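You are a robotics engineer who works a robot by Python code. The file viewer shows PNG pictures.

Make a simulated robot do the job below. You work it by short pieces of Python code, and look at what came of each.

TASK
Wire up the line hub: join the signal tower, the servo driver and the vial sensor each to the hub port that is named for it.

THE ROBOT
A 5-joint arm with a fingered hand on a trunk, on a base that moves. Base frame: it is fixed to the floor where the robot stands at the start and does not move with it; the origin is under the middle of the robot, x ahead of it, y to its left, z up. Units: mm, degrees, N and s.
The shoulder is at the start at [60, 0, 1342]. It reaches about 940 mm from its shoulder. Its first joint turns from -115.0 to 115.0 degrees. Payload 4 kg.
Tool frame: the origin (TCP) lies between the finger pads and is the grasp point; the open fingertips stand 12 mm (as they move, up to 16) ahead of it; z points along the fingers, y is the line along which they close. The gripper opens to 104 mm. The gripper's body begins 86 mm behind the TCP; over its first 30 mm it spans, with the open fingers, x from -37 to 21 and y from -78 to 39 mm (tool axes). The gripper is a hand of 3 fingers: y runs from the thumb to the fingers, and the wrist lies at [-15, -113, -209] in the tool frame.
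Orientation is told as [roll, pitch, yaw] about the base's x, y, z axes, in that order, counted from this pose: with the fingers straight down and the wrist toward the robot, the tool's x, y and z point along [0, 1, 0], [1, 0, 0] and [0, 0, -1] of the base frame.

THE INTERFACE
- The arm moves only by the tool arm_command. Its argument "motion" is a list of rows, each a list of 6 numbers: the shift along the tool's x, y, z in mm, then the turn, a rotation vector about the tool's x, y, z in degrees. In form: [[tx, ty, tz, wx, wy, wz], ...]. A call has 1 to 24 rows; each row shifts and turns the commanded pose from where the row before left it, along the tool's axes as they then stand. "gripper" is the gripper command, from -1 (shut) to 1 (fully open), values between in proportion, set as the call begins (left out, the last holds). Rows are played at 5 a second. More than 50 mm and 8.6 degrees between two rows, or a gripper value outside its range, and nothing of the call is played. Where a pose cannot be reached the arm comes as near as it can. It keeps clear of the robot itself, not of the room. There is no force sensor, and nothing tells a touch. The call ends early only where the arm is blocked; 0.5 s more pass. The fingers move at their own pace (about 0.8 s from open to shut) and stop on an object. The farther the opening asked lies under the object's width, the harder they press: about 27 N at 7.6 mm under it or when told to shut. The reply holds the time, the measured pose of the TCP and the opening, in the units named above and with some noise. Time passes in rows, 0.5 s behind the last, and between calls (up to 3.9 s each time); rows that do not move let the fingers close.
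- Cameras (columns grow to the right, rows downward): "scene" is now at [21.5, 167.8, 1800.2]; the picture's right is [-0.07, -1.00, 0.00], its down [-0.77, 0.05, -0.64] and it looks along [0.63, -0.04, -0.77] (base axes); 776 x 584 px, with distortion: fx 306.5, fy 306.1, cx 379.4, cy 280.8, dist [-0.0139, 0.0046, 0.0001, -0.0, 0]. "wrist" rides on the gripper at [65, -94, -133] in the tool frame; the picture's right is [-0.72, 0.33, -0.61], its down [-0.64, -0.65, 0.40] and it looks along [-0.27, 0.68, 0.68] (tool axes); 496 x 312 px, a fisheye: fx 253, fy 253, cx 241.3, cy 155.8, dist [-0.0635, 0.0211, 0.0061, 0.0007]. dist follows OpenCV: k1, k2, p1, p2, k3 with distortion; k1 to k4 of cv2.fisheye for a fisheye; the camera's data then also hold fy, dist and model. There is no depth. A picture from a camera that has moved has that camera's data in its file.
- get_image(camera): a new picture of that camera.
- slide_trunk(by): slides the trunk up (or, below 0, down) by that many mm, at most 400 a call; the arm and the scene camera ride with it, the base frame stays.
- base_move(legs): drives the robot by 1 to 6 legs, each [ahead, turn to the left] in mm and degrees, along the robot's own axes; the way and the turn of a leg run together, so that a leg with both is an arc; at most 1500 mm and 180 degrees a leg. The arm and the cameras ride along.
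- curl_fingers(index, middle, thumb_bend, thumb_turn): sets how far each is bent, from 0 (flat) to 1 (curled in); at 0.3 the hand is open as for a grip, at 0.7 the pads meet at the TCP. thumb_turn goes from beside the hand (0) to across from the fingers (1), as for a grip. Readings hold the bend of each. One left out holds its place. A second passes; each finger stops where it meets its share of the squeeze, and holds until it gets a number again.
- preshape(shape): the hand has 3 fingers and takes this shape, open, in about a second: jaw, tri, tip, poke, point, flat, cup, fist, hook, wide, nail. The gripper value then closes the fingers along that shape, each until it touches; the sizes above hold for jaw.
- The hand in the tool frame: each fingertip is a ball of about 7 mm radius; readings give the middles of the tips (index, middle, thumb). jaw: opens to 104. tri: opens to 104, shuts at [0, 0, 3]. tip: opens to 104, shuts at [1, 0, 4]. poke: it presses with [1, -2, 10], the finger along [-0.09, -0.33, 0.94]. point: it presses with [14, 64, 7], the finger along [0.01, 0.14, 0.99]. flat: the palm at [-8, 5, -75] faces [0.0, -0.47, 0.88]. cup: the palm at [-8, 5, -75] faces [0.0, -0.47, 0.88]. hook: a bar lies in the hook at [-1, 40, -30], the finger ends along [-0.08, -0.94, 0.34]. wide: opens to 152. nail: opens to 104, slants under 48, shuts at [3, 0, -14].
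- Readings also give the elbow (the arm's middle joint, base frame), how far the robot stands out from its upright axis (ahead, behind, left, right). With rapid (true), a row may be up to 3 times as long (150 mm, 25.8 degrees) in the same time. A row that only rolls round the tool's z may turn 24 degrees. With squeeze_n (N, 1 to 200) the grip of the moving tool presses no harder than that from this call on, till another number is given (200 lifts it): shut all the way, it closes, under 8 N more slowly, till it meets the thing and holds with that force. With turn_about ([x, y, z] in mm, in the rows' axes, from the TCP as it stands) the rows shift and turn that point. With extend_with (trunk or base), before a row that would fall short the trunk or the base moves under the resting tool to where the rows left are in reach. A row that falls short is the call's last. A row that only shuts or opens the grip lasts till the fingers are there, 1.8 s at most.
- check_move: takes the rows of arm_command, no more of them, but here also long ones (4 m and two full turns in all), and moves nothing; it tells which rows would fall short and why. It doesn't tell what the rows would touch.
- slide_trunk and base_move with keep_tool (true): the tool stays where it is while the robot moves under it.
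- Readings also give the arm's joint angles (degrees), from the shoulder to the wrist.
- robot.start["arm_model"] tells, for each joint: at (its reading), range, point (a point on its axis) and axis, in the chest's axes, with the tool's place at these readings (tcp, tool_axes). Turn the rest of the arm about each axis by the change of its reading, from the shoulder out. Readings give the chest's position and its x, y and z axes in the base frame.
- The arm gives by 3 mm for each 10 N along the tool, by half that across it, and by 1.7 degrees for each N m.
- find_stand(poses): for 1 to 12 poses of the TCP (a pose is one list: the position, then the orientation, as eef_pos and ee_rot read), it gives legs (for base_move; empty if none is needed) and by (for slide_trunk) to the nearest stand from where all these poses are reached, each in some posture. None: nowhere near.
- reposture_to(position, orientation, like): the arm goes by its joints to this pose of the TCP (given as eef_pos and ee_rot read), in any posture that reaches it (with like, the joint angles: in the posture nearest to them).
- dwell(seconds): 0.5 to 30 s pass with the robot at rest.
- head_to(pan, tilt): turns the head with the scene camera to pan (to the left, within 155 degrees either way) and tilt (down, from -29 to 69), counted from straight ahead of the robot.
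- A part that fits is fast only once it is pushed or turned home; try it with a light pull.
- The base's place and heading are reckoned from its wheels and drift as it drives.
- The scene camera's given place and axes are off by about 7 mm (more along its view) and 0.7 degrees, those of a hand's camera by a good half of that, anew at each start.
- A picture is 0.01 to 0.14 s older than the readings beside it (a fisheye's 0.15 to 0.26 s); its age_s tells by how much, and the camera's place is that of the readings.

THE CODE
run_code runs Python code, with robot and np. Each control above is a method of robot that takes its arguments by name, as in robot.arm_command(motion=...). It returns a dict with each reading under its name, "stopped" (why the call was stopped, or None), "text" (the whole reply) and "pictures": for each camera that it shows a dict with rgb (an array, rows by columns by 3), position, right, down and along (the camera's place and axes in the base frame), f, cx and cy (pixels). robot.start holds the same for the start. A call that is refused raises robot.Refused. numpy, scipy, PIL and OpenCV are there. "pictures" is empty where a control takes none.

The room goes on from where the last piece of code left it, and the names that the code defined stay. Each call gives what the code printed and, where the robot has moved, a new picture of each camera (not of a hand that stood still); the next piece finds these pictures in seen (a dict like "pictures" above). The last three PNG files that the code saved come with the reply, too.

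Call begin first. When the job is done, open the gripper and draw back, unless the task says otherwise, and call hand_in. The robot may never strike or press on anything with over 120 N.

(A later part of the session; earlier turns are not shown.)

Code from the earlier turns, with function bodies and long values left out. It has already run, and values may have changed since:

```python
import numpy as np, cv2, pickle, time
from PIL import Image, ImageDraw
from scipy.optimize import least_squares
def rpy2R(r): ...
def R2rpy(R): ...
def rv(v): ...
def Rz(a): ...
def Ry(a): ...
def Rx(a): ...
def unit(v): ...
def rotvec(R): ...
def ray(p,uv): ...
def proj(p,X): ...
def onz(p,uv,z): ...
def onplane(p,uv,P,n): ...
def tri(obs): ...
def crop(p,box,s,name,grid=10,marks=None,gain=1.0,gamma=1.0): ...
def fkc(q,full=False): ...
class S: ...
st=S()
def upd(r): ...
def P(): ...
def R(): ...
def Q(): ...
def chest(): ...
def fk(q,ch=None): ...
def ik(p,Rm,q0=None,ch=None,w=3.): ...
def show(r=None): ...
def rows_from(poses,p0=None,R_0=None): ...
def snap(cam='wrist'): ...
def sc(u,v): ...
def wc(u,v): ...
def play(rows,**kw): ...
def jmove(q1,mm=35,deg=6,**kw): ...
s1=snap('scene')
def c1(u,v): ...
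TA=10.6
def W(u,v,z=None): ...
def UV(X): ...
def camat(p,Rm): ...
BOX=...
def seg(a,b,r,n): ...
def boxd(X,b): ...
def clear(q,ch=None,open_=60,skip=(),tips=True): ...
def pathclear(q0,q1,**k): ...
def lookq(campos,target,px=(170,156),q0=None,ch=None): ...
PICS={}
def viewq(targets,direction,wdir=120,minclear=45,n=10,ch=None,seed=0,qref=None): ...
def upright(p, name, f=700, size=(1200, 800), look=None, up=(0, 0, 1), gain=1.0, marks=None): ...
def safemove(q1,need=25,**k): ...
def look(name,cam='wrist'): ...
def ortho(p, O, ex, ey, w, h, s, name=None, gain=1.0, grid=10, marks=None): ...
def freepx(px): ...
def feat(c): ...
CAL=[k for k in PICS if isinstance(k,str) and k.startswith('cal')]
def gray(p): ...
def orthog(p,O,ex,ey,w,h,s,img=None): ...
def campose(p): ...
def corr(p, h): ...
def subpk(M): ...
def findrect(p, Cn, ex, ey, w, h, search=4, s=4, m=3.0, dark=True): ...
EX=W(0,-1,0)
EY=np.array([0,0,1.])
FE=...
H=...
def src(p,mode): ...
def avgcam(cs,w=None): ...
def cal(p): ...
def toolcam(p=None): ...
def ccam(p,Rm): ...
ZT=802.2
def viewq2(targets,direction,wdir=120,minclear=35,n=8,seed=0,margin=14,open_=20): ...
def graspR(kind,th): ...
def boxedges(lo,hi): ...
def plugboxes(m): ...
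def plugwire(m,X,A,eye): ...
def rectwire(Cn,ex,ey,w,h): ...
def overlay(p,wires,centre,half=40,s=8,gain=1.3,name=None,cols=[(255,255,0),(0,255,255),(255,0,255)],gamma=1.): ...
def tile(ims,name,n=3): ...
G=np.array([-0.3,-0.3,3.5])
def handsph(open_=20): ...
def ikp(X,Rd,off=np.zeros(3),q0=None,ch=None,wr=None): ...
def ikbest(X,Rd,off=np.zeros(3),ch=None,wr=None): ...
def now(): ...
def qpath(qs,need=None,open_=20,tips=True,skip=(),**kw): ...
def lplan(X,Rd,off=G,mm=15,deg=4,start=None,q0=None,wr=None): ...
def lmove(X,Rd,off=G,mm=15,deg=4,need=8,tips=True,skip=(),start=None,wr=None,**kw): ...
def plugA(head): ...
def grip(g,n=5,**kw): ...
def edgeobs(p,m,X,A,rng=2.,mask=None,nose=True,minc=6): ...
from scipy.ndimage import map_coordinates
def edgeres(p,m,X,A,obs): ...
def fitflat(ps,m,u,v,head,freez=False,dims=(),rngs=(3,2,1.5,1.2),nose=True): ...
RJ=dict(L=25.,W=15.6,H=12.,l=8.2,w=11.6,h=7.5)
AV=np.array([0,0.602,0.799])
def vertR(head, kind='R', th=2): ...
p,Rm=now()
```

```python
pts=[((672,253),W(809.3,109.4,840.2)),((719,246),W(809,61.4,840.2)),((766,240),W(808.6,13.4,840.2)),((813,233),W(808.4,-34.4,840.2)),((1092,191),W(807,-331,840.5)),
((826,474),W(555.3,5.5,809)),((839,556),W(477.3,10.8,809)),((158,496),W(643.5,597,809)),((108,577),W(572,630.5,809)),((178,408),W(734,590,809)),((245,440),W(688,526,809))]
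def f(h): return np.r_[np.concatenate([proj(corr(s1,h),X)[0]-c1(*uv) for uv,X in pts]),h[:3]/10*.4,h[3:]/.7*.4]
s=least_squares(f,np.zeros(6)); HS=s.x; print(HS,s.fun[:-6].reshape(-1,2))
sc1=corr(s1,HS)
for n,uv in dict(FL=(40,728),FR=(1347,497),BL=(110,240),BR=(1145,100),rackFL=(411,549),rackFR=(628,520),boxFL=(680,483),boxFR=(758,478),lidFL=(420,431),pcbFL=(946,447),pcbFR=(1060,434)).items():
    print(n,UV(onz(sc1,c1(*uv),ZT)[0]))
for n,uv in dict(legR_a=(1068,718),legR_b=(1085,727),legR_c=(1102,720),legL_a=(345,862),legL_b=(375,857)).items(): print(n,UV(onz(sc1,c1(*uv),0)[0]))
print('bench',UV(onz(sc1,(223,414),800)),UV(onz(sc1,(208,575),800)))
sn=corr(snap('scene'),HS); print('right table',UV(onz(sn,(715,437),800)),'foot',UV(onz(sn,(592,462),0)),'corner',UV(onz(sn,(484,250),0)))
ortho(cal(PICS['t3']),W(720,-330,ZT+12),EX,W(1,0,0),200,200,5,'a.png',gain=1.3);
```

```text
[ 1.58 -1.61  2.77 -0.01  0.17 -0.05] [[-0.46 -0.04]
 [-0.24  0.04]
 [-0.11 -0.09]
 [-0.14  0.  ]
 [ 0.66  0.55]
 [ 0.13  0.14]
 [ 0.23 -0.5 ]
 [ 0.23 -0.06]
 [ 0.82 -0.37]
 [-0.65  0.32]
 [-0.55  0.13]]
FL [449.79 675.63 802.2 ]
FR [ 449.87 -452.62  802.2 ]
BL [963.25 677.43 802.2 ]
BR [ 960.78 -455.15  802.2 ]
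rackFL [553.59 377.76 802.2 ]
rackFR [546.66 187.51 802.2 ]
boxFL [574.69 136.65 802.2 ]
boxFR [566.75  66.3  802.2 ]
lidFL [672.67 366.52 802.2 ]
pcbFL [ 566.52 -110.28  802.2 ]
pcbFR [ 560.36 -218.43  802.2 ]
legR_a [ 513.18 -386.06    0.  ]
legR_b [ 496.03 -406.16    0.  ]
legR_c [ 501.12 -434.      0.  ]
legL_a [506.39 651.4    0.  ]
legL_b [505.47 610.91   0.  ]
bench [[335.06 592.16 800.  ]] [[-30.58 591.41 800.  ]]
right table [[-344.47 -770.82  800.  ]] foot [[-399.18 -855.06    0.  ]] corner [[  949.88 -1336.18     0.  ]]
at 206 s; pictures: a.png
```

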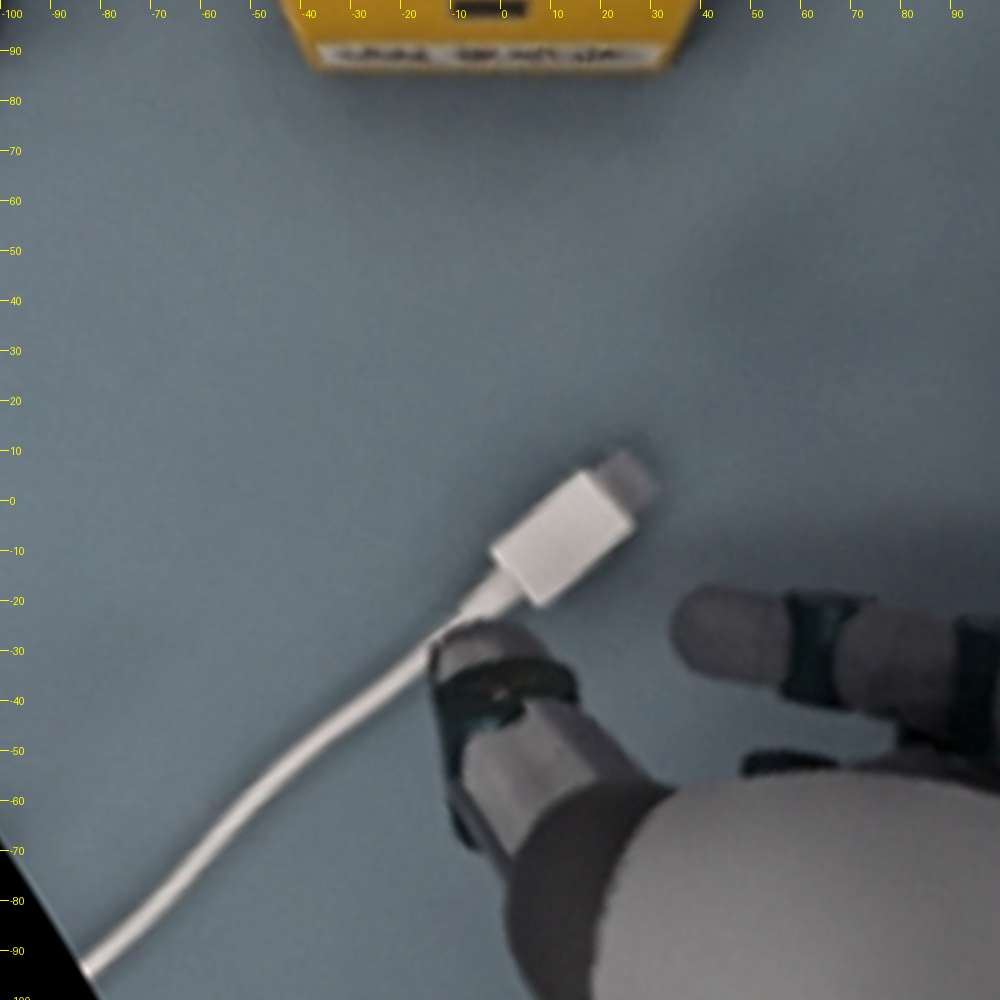

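```python
def cp(k): return cal(PICS[k]) if 'r' in PICS[k] else corr(PICS[k],H)
ims=[]
for ks,C0 in [(['c','cal9','cal14','cal16'],W(810.2,243,840.2)),(['b','cal13','cal2','t3'],W(807.3,-176.5,840.2)),(['b','cal13','t3','t'],W(806.4,-326,840.2))]:
    for k in ks: ims.append(ortho(cp(k),C0,EX,EY,90,84,5,gain=1.7))
tile(ims,'a.png',n=4)
```

```text
at 206 s; pictures: a.png
```

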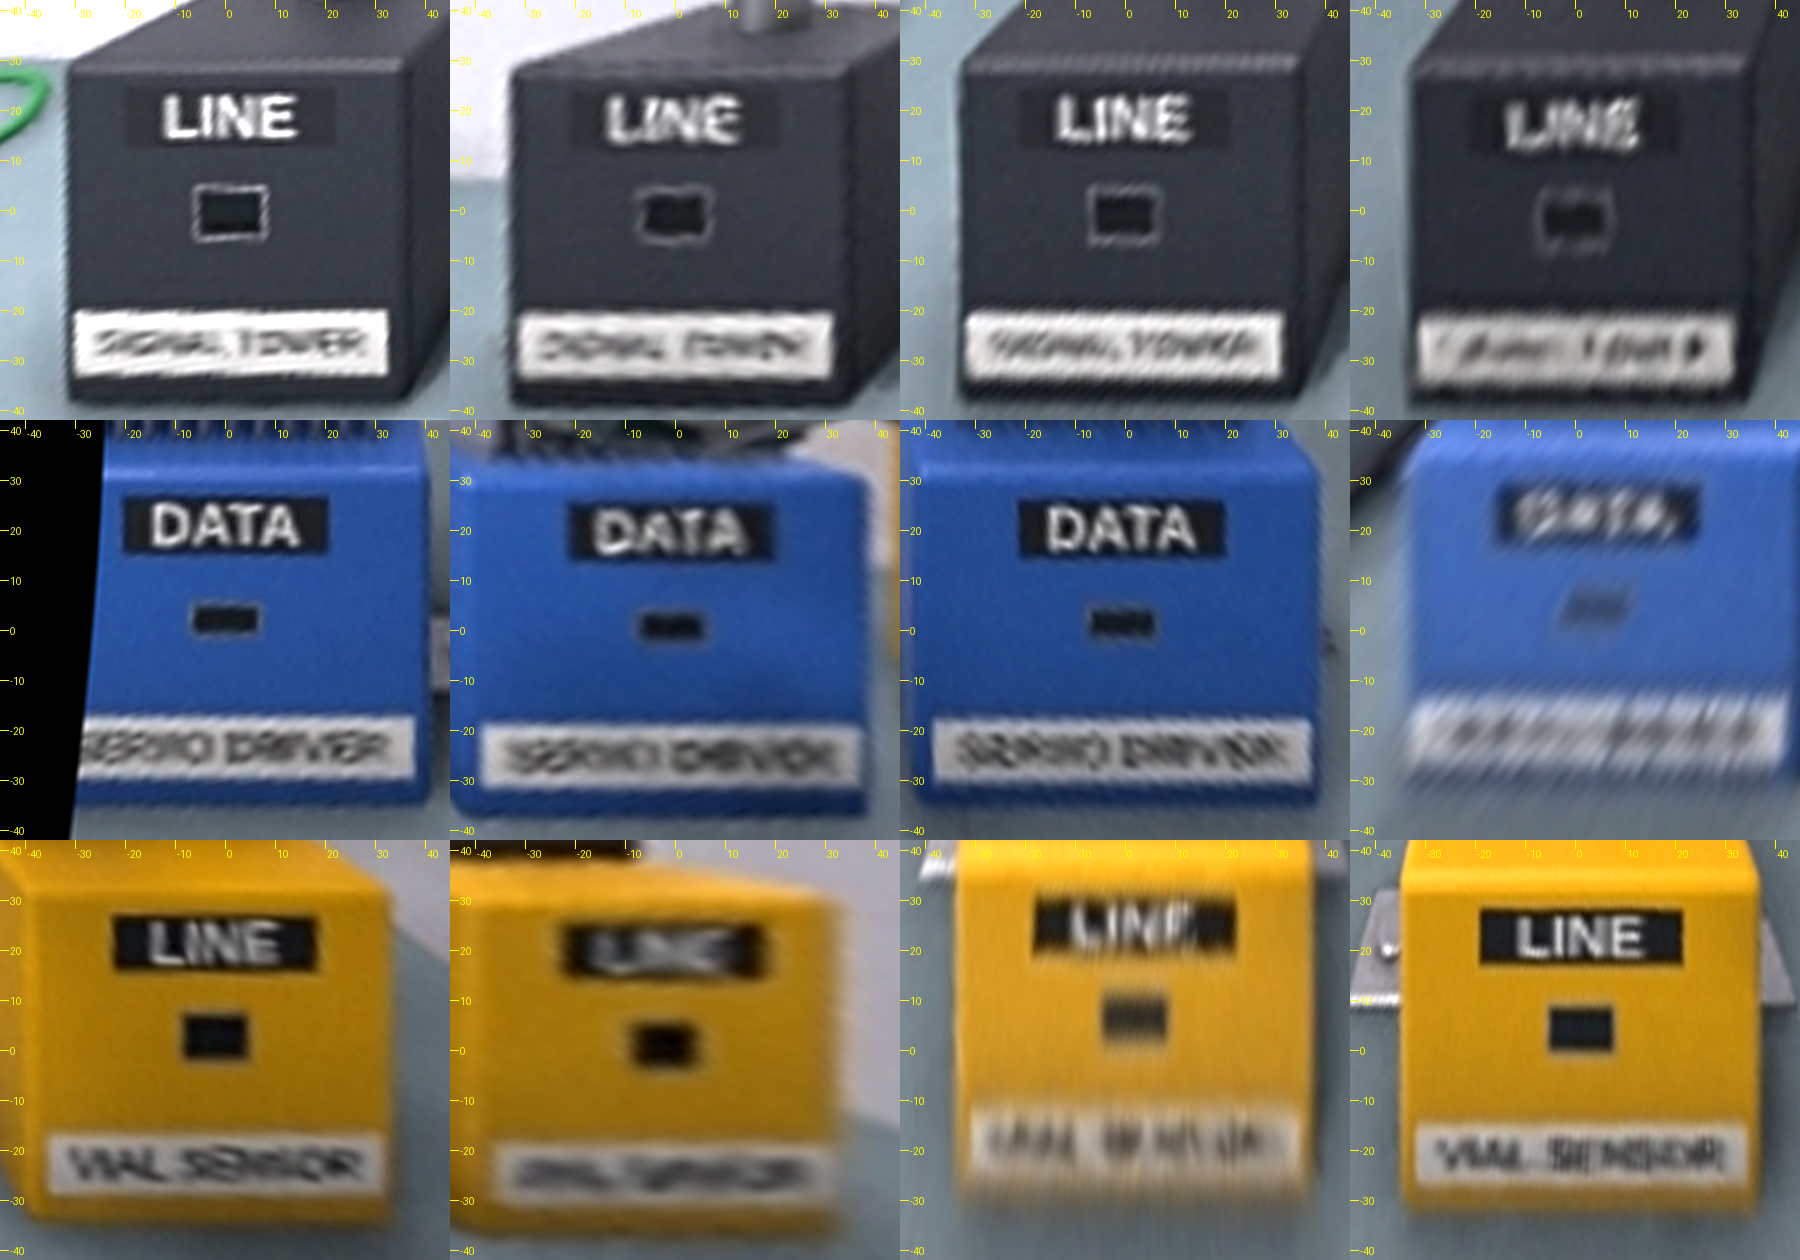

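```python
DEV={'tower':(W(810.2,243,840.2),13,9,63),'servo':(W(809,-176.5,840.2),13.3,6,76),'sensor':(W(809.5,-326,840.2),13,9,67)}
allk=CAL+['b','c','t','t2','t3','w1a','w1b','w1c']
MAP={}
for n,(X,w,h,nw) in DEV.items():
    for fn,dz,ww,hh,dark,mm in [('port',0,w,h,True,1.0 if n=='tower' else 3),('lab',19,41.5,11.5,True,2),('name',-26.3,nw,12.5,False,1.5)]:
        if n=='tower' and fn=='lab': continue
        ob=[]
        for k in allk:
            p=cp(k); d=unit(X-p['position'])
            if UV(d)[0]<.45: continue
            r=findrect(p,X+[0,0,dz],EX,EY,ww,hh,search=4,m=mm,dark=dark)
            if r and r[1]>.45: ob.append((p,r[0]))
        if len(ob)>1:
            Y,e=tri(ob); print(n,fn,len(ob),UV(Y),np.abs(e).mean().round(2)); MAP[n,fn]=Y
for n in ['hSENSOR','hUPLINK','hTOWER','hSERVO']:
    X=FE[n][0]
    for fn,dz,ww,hh,dark,mm in [('port',0,FE[n][1],FE[n][2],True,3),('lab',19,41.5,11.5,True,2)]:
        ob=[]
        for k in allk:
            p=cp(k); d=unit(X-p['position'])
            if UV(d)[0]<.45: continue
            r=findrect(p,X+[0,0,dz],EX,EY,ww,hh,search=3,m=mm,dark=dark)
            if r and r[1]>.45: ob.append((p,r[0]))
        Y,e=tri(ob); print(n,fn,len(ob),UV(Y),np.abs(e).mean().round(2)); MAP[n,fn]=Y
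```

```text
tower port 5 [810.19 242.71 839.14] 0.29
tower name 5 [810.07 242.64 813.34] 0.27
servo port 6 [ 807.43 -176.56  841.29] 0.29
servo name 4 [ 808.18 -176.56  814.95] 0.32
sensor port 4 [ 809.41 -327.29  839.91] 0.35
hSENSOR port 16 [809.2  109.39 839.87] 0.28
hSENSOR lab 14 [809.14 109.28 859.01] 0.29
hUPLINK port 21 [809.08  61.55 839.93] 0.28
hUPLINK lab 18 [808.96  61.49 859.17] 0.29
hTOWER port 21 [808.79  13.56 840.03] 0.3
hTOWER lab 19 [808.81  13.57 859.15] 0.29
hSERVO port 17 [808.61 -34.38 840.04] 0.29
hSERVO lab 15 [808.67 -34.32 859.12] 0.3
at 206 s; pictures: none, as the robot has not moved
```

```python
lib12 = r'''
OFF=np.zeros(3)
def W(u,v,z=None):
    a=Rz(TA)@np.array([u,v,0.]); a[2]=ZT if z is None else z; return a+OFF
def Wd(u,v,z): return Rz(TA)@np.array([u,v,z],float)
def UV(X): return (np.array(X)-OFF)@Rz(TA)
def UVd(X): return np.array(X)@Rz(TA)
def lmove(X,Rd,off=G,mm=15,deg=4,need=8,tips=True,skip=(),start=None,wr=None,**kw):
    qs,de=lplan(np.array(X,float),Rd,off,mm,deg,start,wr=wr); r=qpath(qs,need=need,tips=tips,skip=skip,**kw)
    p,Rm=now(); print('at',UV(p+Rm@off),'err',UVd(p+Rm@off-X),'rot err',UVd(rotvec(Rm@Rd.T)),'q',Q(),'gap',r['finger_gap']); return r
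def wrap(a): return (a+180)%360-180
def base():
    x,y,h=st.r['robot x, y, heading']; a=UV([x,y,0]); return np.array([a[0],a[1],wrap(h-TA)])
OBST=[(497,545,-434,-386),(870,920,-434,-386),(545,870,-430,-390),(500,920,608,654),(-2000,335,592,1300),(-2500,-344,-1400,-771),(950,1100,-2000,2000),(-3000,2000,-1500,-1325)]
def baseclear(b):
    t=np.linspace(0,2*np.pi,48,endpoint=False); c,s=np.cos(np.radians(b[2])),np.sin(np.radians(b[2]))
    # a rounded outline that holds the 286 x 326 base
    x=286*np.sign(np.cos(t))*np.abs(np.cos(t))**.88; y=326*np.sign(np.sin(t))*np.abs(np.sin(t))**.88
    X=np.c_[b[0]+c*x-s*y,b[1]+s*x+c*y]; best=1e9
    for u0,u1,v0,v1 in OBST:
        best=min(best,np.linalg.norm(np.maximum(np.maximum([u0,v0]-X,X-[u1,v1]),0),axis=1).min())
        if np.hypot(np.clip(b[0],u0,u1)-b[0],np.clip(b[1],v0,v1)-b[1])<286: best=0
    # the column against the table top
    for xx,yy in [(-60,210),(-60,-210),(-286,210),(-286,-210)]:
        Y=np.array([b[0]+c*xx-s*yy,b[1]+s*xx+c*yy]); best=min(best,np.linalg.norm(np.maximum(np.maximum([450,-452]-Y,Y-[962,675]),0)))
    return best
def legsim(b,legs,n=12):
    out=[np.array(b,float)]
    for d,a in legs:
        for i in range(n):
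            u,v,h=out[-1]; hm=np.radians(h+a/n/2); out.append(np.array([u+d/n*np.cos(hm),v+d/n*np.sin(hm),h+a/n]))
    return out
def chestat(b,z=None):
    c=W(b[0]+5.5*np.cos(np.radians(b[2])),b[1]+5.5*np.sin(np.radians(b[2])),0); c[2]=chest()[0][2] if z is None else z; return c,Rz(TA+b[2])
def legsto(t,rev=False,b=None):
    b=base() if b is None else b; d=np.array(t[:2])-b[:2]; h=np.degrees(np.arctan2(d[1],d[0]))+(180 if rev else 0)
    L=[[0,wrap(h-b[2])],[np.linalg.norm(d)*(-1 if rev else 1),0]]
    if len(t)>2: L.append([0,wrap(t[2]-h)])
    return [[float(a),float(c)] for a,c in L if abs(a)>.5 or abs(c)>.3]
def drive(legs,need=25,armneed=30,**kw):
    S_=legsim(base(),legs); c=min(baseclear(b) for b in S_); a=1e9 if kw.get('keep_tool') else min(clear(Q(),chestat(b))[0] for b in S_)
    print('legs',np.round(legs,1).tolist(),'base clear',round(c),'arm clear',a)
    if c<min(need,baseclear(base())-2) or a<armneed: raise RuntimeError('no room')
    r=upd(robot.base_move(legs=legs,**kw)); print('base',base(),'wanted',S_[-1],r['stopped'])
    if r['stopped']: raise RuntimeError(r['text'])
    return r
def aimhead(X):
    c,Cm=chest(); d=Cm.T@(X-c)-[21,168,458]
    return upd(robot.head_to(pan=float(np.clip(np.degrees(np.arctan2(d[1],d[0])),-150,150)),tilt=float(np.clip(np.degrees(np.arctan2(-d[2],np.hypot(*d[:2]))),-28,68))))
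def topview(name='a.png',u=700,v=110,w=1200,h=600,s=1.4,marks=True):
    p=corr(snap('scene'),HS); im=ortho(p,W(u,v,ZT+3),Wd(0,-1,0),Wd(1,0,0),w,h,s,gain=1.25,grid=0); d=ImageDraw.Draw(im)
    for vv in range(-800,900,100):
        X=(v-vv+w/2)*s; d.line([X,0,X,8],fill=(255,255,0)); d.text((X+2,8),str(vv),fill=(255,255,0))
        for uu in range(300,1100,100):
            Y=(u-uu+h/2)*s; d.line([X-2,Y,X+2,Y],fill=(255,255,0)); d.line([X,Y-2,X,Y+2],fill=(255,255,0))
    for uu in range(300,1100,100): d.text((4,(u-uu+h/2)*s-5),str(uu),fill=(255,255,0))
    if name: im.save(name)
    return p
def featlist():
    out=[]
    for n,(u,v,w,h,nw) in PORT.items():
        out.append((n+'.port',u,v,840.,w,h,True,1. if n=='tower' else 3.))
        if n!='tower': out.append((n+'.lab',u,v,859.1,41.5,11.5,True,2.))
        if nw: out.append((n+'.name',u,v,813.8,nw,12.5,False,1.5))
    return out
def matchfeat(p,search=4,only=None,minq=.45,maxd=450):
    ob=[]; ex=Wd(0,-1,0); ey=np.array([0,0,1.])
    for n,u,v,z,w,h,dark,m in featlist():
        if only and not any(n.startswith(o) for o in only): continue
        X=W(u,v,z); d=X-p['position']
        if UVd(unit(d))[0]<.35 or np.linalg.norm(d)>maxd or unit(d)@p['along']<.3: continue
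        r=findrect(p,X,ex,ey,w,h,search=search,m=m,dark=dark)
        if r and r[1]>(.75 if n.endswith('port') and n[:5]!='tower' else minq): ob.append((n,np.array([u,v,z]),r[0],r[2],r[1]))
    return ob
def localize(ps,searches=(12,4),sig=(30,30,1.,1.),only=None):
    global TA,OFF
    TA0,OFF0=TA,OFF.copy(); piv=UV(np.mean([p['position'] for p in ps],axis=0)); piv[0]=809; P0=W(*piv)
    def setx(x):
        global TA,OFF
        TA=TA0+x[3]; OFF=np.zeros(3); OFF=P0+Rz(TA0)@x[:3]-W(*piv)
    x=np.zeros(4)
    for se in searches:
        setx(x); ob=[matchfeat(p,se,only) for p in ps]
        def f(x):
            setx(x); return np.r_[np.ravel([proj(p,W(*o[1]))[0]-o[2] for p,oo in zip(ps,ob) for o in oo])/.4,x/sig]
        s=least_squares(f,x,loss='soft_l1'); x=s.x
    setx(x); print('localize du,dv,dz,dyaw',x,'feat',[[o[0] for o in oo] for oo in ob],'res px',(np.abs(s.fun[:-4]).mean()*.4).round(2) if len(s.fun)>4 else None,'TA',round(TA,2),'OFF',OFF)
    return x
'''
open('lib12.py','w').write(lib12); exec(lib12)
old={n:MAP[n,'port'] for n in ['tower','servo','sensor','hSENSOR','hUPLINK','hTOWER','hSERVO']}
w1old=W(712,-342,ZT+6)
TA=10.35
for n,X in old.items(): print(n,UV(X))
PORT={'tower':(809.1,246.2,13,9,63),'hSENSOR':(808.75,112.95,13,9,0),'hUPLINK':(808.75,65.03,13,9,0),'hTOWER':(808.75,17.1,13,9,0),'hSERVO':(808.75,-30.85,13.3,6,0),'servo':(808.8,-173.0,13.3,6,76),'sensor':(809.8,-323.6,13,9,67)}
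BOX.update(table=(449,965,-452,678,0),hub=(808,880,-63,145,69),tower=(808,880,212,281,69),lamp=(817,868,221,272,255),servo=(808,880,-214,-133,100),sensor=(808,880,-360,-287,125),pcb=(558,655,-218,-103,40))
print(UV(w1old),base())
qt=np.array([70,30,115,0,0.]); print(fk(qt)[0],clear(qt))
q=Q(); q[1]-=25; q[2]+=25
print(pathclear(Q(),q),pathclear(q,qt))
jmove(q); jmove(qt)
show(upd(robot.slide_trunk(by=-100)))
print(legsto((95,-372,100),rev=True))
drive(legsto((95,-372,100),rev=True))
aimhead(W(700,-100)); topview();
```

```text
tower [809.13 246.25 839.14]
servo [ 808.2  -173.04  841.29]
sensor [ 810.83 -323.75  839.91]
hSENSOR [808.71 112.92 839.87]
hUPLINK [808.81  65.08 839.93]
hTOWER [808.72  17.09 840.03]
hSERVO [808.75 -30.85 840.04]
[ 713.49 -338.89  808.2 ] [ -4.84  -0.34 -10.15]
[ 260.36 -503.57 1122.24] (np.float64(426.6), 'table', 15)
(np.float64(50.6), 'table', 0) (np.float64(126.2), 'sensor', 0)
t 213.8 P [261.7, -508.5, 1025.2] rot [-0.1, 2.0, -70.0] gap 23.9 q [ 70.   30.2 114.1   0.6   0.1] base [-4.7, -1.2, 0.2] chest [0.8, 0.1, 1229.9] stopped None
[[0.0, 115.18624953972176], [-384.8401318756734, 0.0], [0.0, -5.0362495397217515]]
legs [[0.0, 115.2], [-384.8, 0.0], [0.0, -5.0]] base clear 74 arm clear 144.6
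base [  97.82 -372.74   99.25] wanted [  95. -372.  100.] None
at 223 s; pictures: scene, wrist, a.png
```

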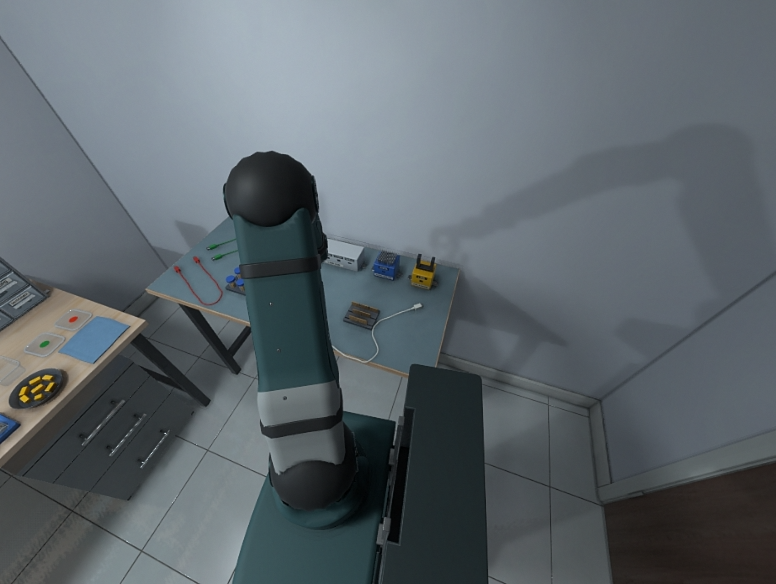

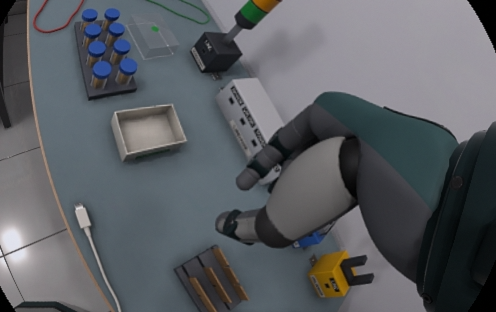

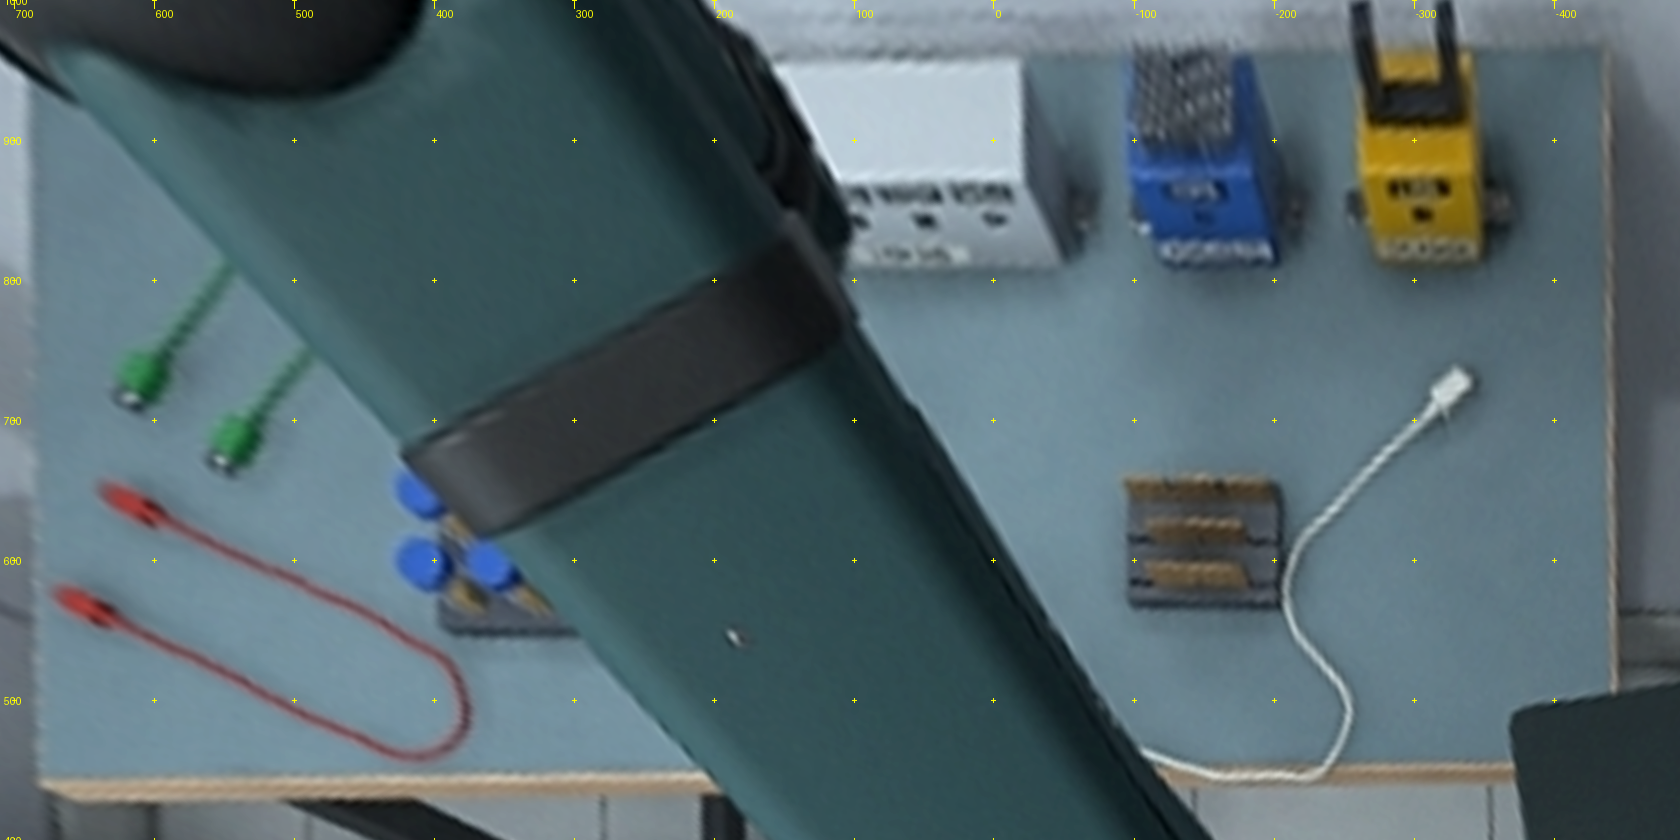

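```python
OFF=Wd(3,12,0)
qv=viewq2([W(809,-31,845),W(809,-173,845),W(809,-323,845)],Wd(1,0,-.6),minclear=45)
safemove(qv,need=35,open_=22); look('L1')
localize([cal(PICS['L1'])])
A1=plugA(-48); X1=W(713.5,-339,ZT+6)
qv=viewq2([X1,W(809,-323,840)],Wd(.5,0,-1),minclear=35)
safemove(qv,need=30,open_=22); look('w1g')
p=cal(PICS['w1g']); print([(o[0],np.round(o[3],1)) for o in matchfeat(p)])
m1,X1,A1,x1=fitflat([p],RJ,713.5,-339,-48,rngs=(4,3,2,1.5))
overlay(p,[plugwire(m1,X1,A1,p['position'])],X1,half=36,s=9,name='a.png')
for th in [42,45,48]:
    q,dp,de=ikbest(X1+[0,0,2],A1@graspR('L',th),G); print(th,q,dp,de,clear(q,tips=False))
```

```text
view q [ 93.03  60.62  99.83 -50.66 -19.56] cam [ 593.03 -208.78  961.33] dist 248 px [[85.0, 34.0], [130.0, 146.0], [206.0, 273.0]] (np.float64(44.4), 'sensor', 0)
safemove lift 0 clear 43.9
localize du,dv,dz,dyaw [-0.04  1.8   0.81  0.67] feat [['hSERVO.port', 'hSERVO.lab', 'servo.port', 'servo.name', 'sensor.port']] res px 0.19 TA 11.02 OFF [-0.21  4.32  0.81]
view q [107.49  69.92  71.16   3.06   6.56] cam [ 695.69 -331.74  985.32] dist 174 px [[108.0, 254.0], [142.0, 113.0]] (np.float64(34.4), 'table', 0)
safemove lift 10 clear 34.3
[('sensor.port', array([ 0.2, -1.2]))]
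fit u,v,head,dz [ 712.31 -338.72  -49.1    -0.  ] n [90] med 0.11
42 [ 98.21  69.69  95.89 -39.18 -55.61] 0.00014399908192872863 [0.5  0.1  0.63] (np.float64(20.7), 'table', 1)
45 [ 98.12  70.4   96.41 -42.4  -57.35] 0.0004033608549870735 [1.3  0.26 1.77] (np.float64(20.1), 'table', 1)
48 [ 98.03  71.2   96.82 -45.65 -59.15] 0.0006642446378868327 [1.98 0.4  2.91] (np.float64(19.3), 'table', 1)
at 232 s; pictures: scene, wrist, a.png
```

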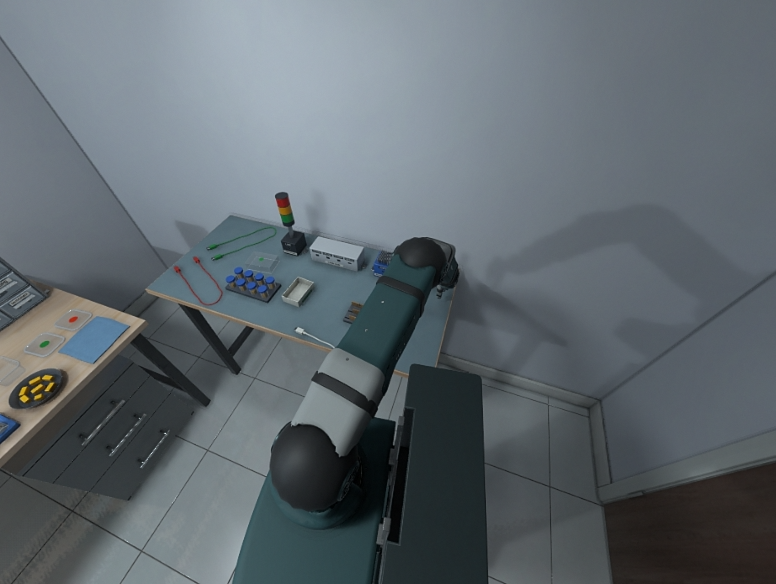

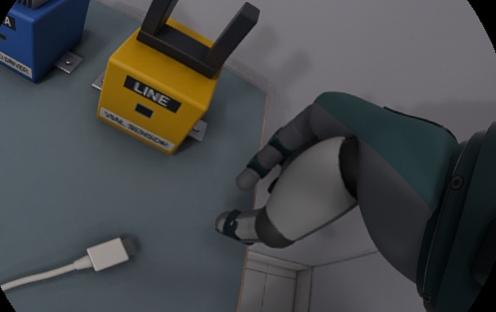

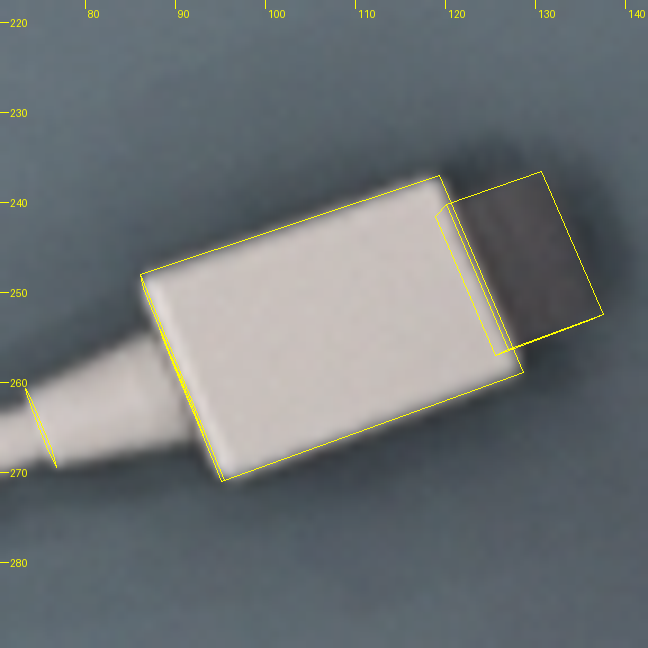

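```python
TH=41
Rg=A1@graspR('L',TH)
q,dp,de=ikbest(X1+[0,0,70],Rg,G); print(q,de)
safemove(q,need=28,open_=22); grip(0.15)
look('p0')
lmove(X1+[0,0,22],Rg,need=8); look('p1')
ps=[cal(PICS[k]) for k in ['w1g','p0','p1']]
m1,X1,A1,x1=fitflat(ps,RJ,*x1[:3],freez=True)
tile([overlay(p,[plugwire(m1,X1,A1,p['position'])],X1,half=36,s=7) for p in ps],'a.png')
```

```text
[ 98.24  58.92 102.6  -34.46 -55.04] [0.21 0.04 0.25]
safemove lift 10 clear 31.4
gap 58.3 tips [[-0.2, 37.3, 4.0], [-8.5, -4.4, -48.3], [0.5, -37.5, 3.3]] None
at [ 711.75 -338.5   828.67] err [-0.56  0.22 -1.53] rot err [0.19 0.1  0.31] q [ 98.2  66.4  98.  -37.2 -55.1] gap 58.3
fit u,v,head,dz [ 712.46 -338.77  -48.71   -1.79] n [89, 107, 75] med 0.15
at 241 s; pictures: scene, wrist, a.png
```

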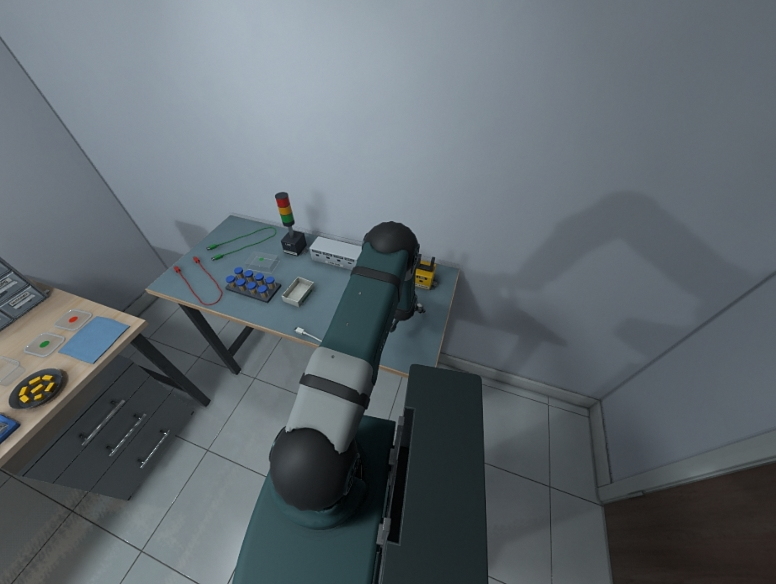

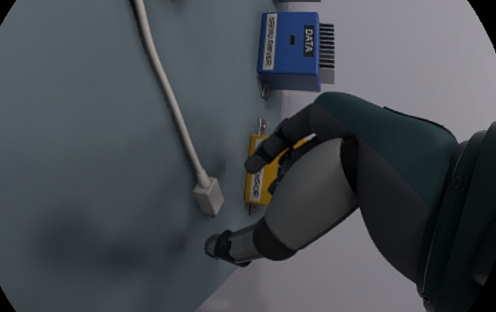

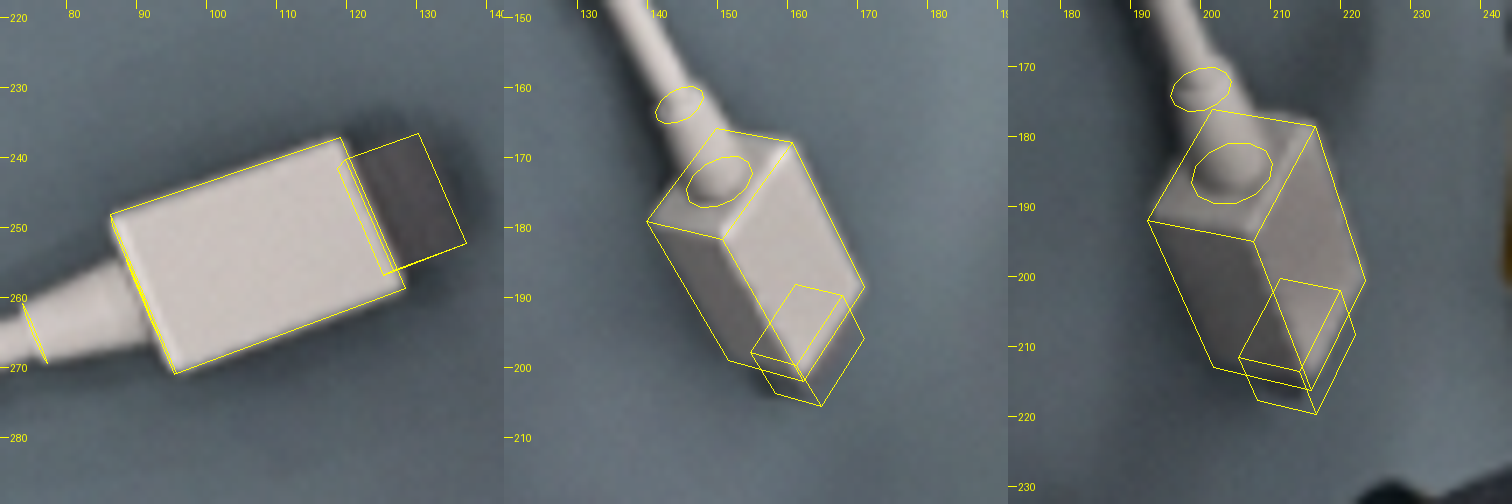

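```python
Rg=A1@graspR('L',TH)
Xg=X1+A1@[-1,0,1.9]
lmove(Xg+[0,0,5],Rg,mm=5,tips=False); look('p2')
lmove(Xg,Rg,mm=2,tips=False); look('p3')
p=cal(PICS['p3']); mm_,X2,A2,x2=fitflat([p],RJ,*x1[:3],freez=True,nose=False,rngs=(2,1.5))
print('pinch point in plug axes',A1.T@(p['tp']+p['tR']@G-X1))
grip(-0.55,n=6); look('p4')
grip(-1,n=7); look('p5')
p,Rm=now(); lmove(p+Rm@G+[0,0,30],Rm,mm=5,tips=False); look('p6'); print(st.r['fingertips'])
p3=cal(PICS['p3']); XT=p3['tR'].T@(X1-p3['tp']); AT=p3['tR'].T@A1
tile([overlay(toolcam(PICS[k]),[plugwire(RJ,XT,AT,toolcam()['position'])],G,half=36,s=9,gain=1.7) for k in ['p3','p4','p5','p6']],'a.png',n=2)
```

```text
at [ 712.32 -338.97  813.19] err [ 0.52 -0.95 -0.12] rot err [ 0.19  0.1  -0.13] q [ 98.3  68.8  96.2 -37.8 -55.1] gap 58.3
at [ 711.4  -338.01  807.99] err [-0.4   0.01 -0.32] rot err [-0.3  -0.02  0.4 ] q [ 98.1  69.7  95.8 -38.5 -55.7] gap 58.3
fit u,v,head,dz [ 710.74 -330.81  -20.93    0.  ] n [9] med 0.07
pinch point in plug axes [-1.59  0.12  2.25]
gap 23.8 tips [[0.7, 17.5, 4.3], [-8.0, -3.9, -49.0], [-0.2, -19.8, 3.7]] None
gap 12.1 tips [[1.5, 11.8, 2.8], [-9.2, -2.7, -58.1], [-0.4, -12.4, 1.4]] None
at [ 711.83 -337.74  837.65] err [ 0.27 -0.37 -0.98] rot err [-0. -0.  0.] q [ 98.1  65.   99.  -37.  -55.7] gap 12.4
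[[1.5, 11.8, 2.8], [-9.2, -2.7, -58.1], [2.8, -11.4, 1.8]]
at 252 s; pictures: scene, wrist, a.png
```

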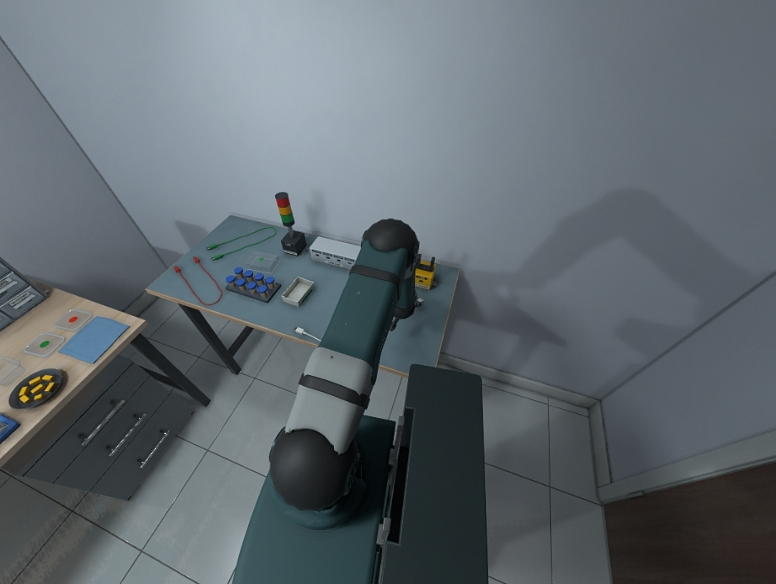

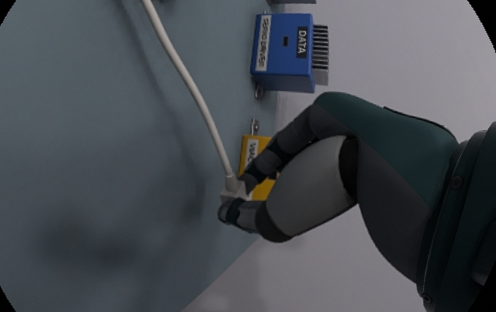

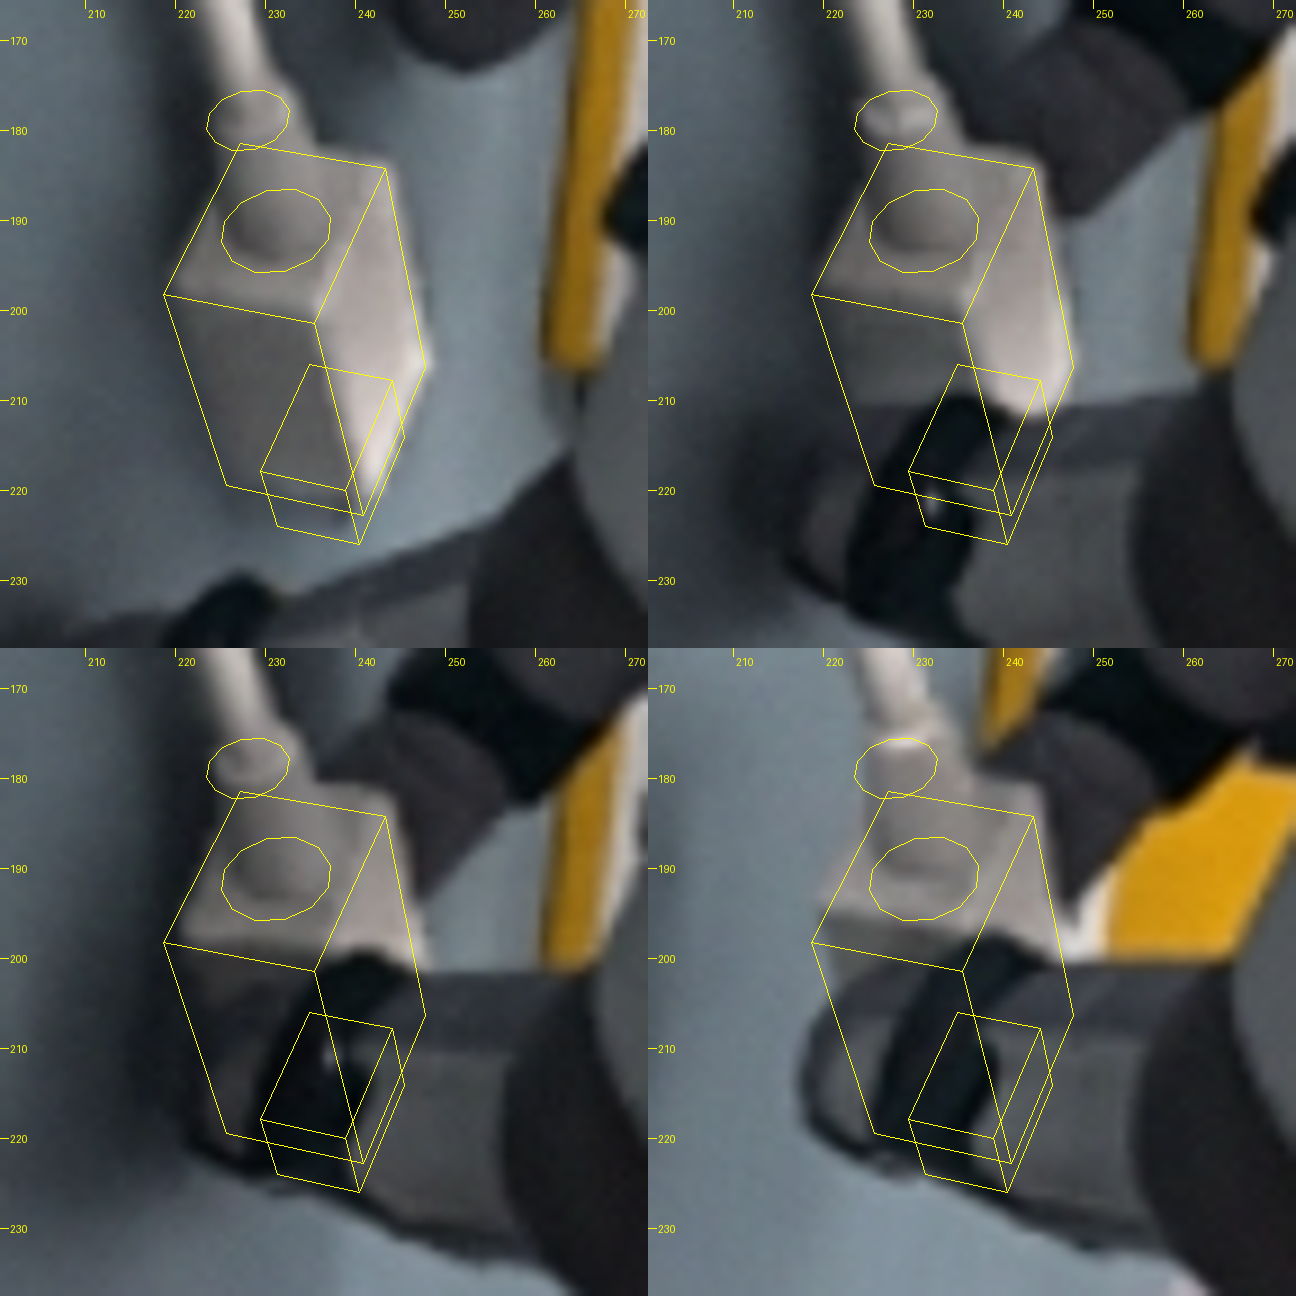

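```python
lib13 = r'''
def thumbmask(vtop):
    def m(px):
        px=np.array(px).reshape(-1,2); return (vtop+np.clip((229-px[:,0])*.55,0,8)-np.clip(3-np.abs(px[:,0]-238)*.45,0,3))-px[:,1]+1.
    return m
def bootpts(m,X,A,eye,xs=(3.5,5,6.5,8,9.5,11)):
    e=A.T@(eye-X); out=[]
    for d in xs:
        r=m.get('r0',4.15)+(m.get('r1',2.95)-m.get('r0',4.15))*d/12; x=-m['L']/2-d
        k=(m.get('r0',4.15)-m.get('r1',2.95))/12; rho=np.hypot(e[1],e[2]); a0=np.arctan2(e[2],e[1])
        da=np.arccos(np.clip((r+k*(e[0]-x))/rho,-1,1))
        for sg in (-1,1): out.append(X+A@[x,r*np.cos(a0+sg*da),r*np.sin(a0+sg*da)])
    return np.array(out)
def bootobs(p,m,X,A,rng=1.5,minc=6):
    img=cv2.GaussianBlur(p['rgb'].astype(np.float32),(0,0),.5); B=proj(p,bootpts(m,X,A,p['position'])); ts=np.arange(-rng,rng+.01,.125); out=[]
    for i in range(len(B)):
        tg=unit(B[-2+i%2]-B[i%2]); n=np.array([-tg[1],tg[0]]); pts=B[i]+ts[:,None]*n
        pr=np.array([map_coordinates(img[...,c],[pts[:,1],pts[:,0]],order=3,mode='nearest',prefilter=False) for c in range(3)])
        g=np.linalg.norm(np.gradient(pr,axis=1),axis=0)*8; j=g.argmax()
        if j in (0,len(ts)-1) or g[j]<minc: continue
        o=ts[j]+.125*.5*(g[j-1]-g[j+1])/(g[j-1]-2*g[j]+g[j+1]-1e-9); out.append((i,B[i]+o*n,n,min(g[j]/25,1)))
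    return out
def bootres(p,m,X,A,ob):
    B=proj(p,bootpts(m,X,A,p['position'])); return np.array([(B[i]-q)@n*w for i,q,n,w in ob])
def fithand(p,m,X0,A0,mask,sigX=(1,2,1.5),sigA=(5,5,5),rngs=(3,2,1.5,1.2),x0=None,minc=4,nose=False,pr=True):
    x=np.zeros(6) if x0 is None else np.array(x0,float); un=lambda x:(X0+A0@x[:3],A0@rv(x[3:]))
    for rg in rngs:
        ob=edgeobs(p,m,*un(x),rng=rg,mask=mask,nose=nose,minc=minc); bo=bootobs(p,m,*un(x),rng=min(rg,2))
        s=least_squares(lambda x:np.r_[edgeres(p,m,*un(x),ob)/.3,bootres(p,m,*un(x),bo)/.3,x/np.r_[sigX,sigA]],x,loss='soft_l1'); x=s.x
    Cv=np.linalg.inv(s.jac.T@s.jac); X,A=un(x); tip=np.array([m['L']/2+m['l'],0,0])
    if pr: print('shift',x[:3],'roll,pitch,yaw',x[3:],'sd',np.sqrt(np.diag(Cv))[3:],'nose shift',A0.T@(X+A@tip-X0)-tip,'n',len(ob),len(bo),'med',(np.median(np.abs(s.fun))*.3).round(2))
    return X,A,x,[o[3] for o in ob]+[o[1] for o in bo]
def dots(pts,p):
    # image points as tiny wires
    D=ray(p,np.array(pts)); return [(p['position']+100*d,p['position']+100*d+.12*p['right']) for d in D]
'''
open('lib13.py','w').write(lib13); exec(lib13)
ims=[]
for k,vt in [('p3',230),('p4',211),('p3',201),('p4',201),('p5',201),('p6',200)]:
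    tc=toolcam(PICS[k]); X,A,x,pts=fithand(tc,RJ,XT,AT,thumbmask(vt),x0=[0,2,.5,0,0,0] if k=='p6' else [0,.7,.5,0,0,0])
    ims.append(overlay(tc,[plugwire(RJ,X,A,tc['position']),dots(pts,tc)],X-5*A[:,0],half=26,s=11,gain=1.7))
tile(ims,'a.png')
```

```text
shift [ 0.87  1.37 -0.17] roll,pitch,yaw [ 1.09 -0.47 -0.31] sd [0.39 0.34 0.48] nose shift [0.87 1.25 0.  ] n 103 9 med 0.13
shift [ 0.58  1.26 -0.26] roll,pitch,yaw [ 2.06 -0.51 -2.4 ] sd [0.55 0.45 0.75] nose shift [ 0.56  0.39 -0.1 ] n 60 9 med 0.13
shift [-0.33  0.45  0.34] roll,pitch,yaw [-0.19  0.37 -0.21] sd [1.21 1.13 1.94] nose shift [-0.33  0.37  0.2 ] n 35 8 med 0.12
shift [-0.65  0.82  0.15] roll,pitch,yaw [-0.77  0.37 -0.74] sd [1.1  1.   1.65] nose shift [-0.65  0.56  0.02] n 36 9 med 0.12
shift [-1.23  1.58  0.62] roll,pitch,yaw [-4.56 -0.03  2.4 ] sd [1.16 0.88 1.58] nose shift [-1.25  2.45  0.59] n 44 10 med 0.14
shift [-0.14  0.41 -0.19] roll,pitch,yaw [ 0.07  0.55 -9.2 ] sd [1.07 1.55 3.42] nose shift [-0.41 -2.9  -0.39] n 27 7 med 0.14
at 252 s; pictures: a.png
```

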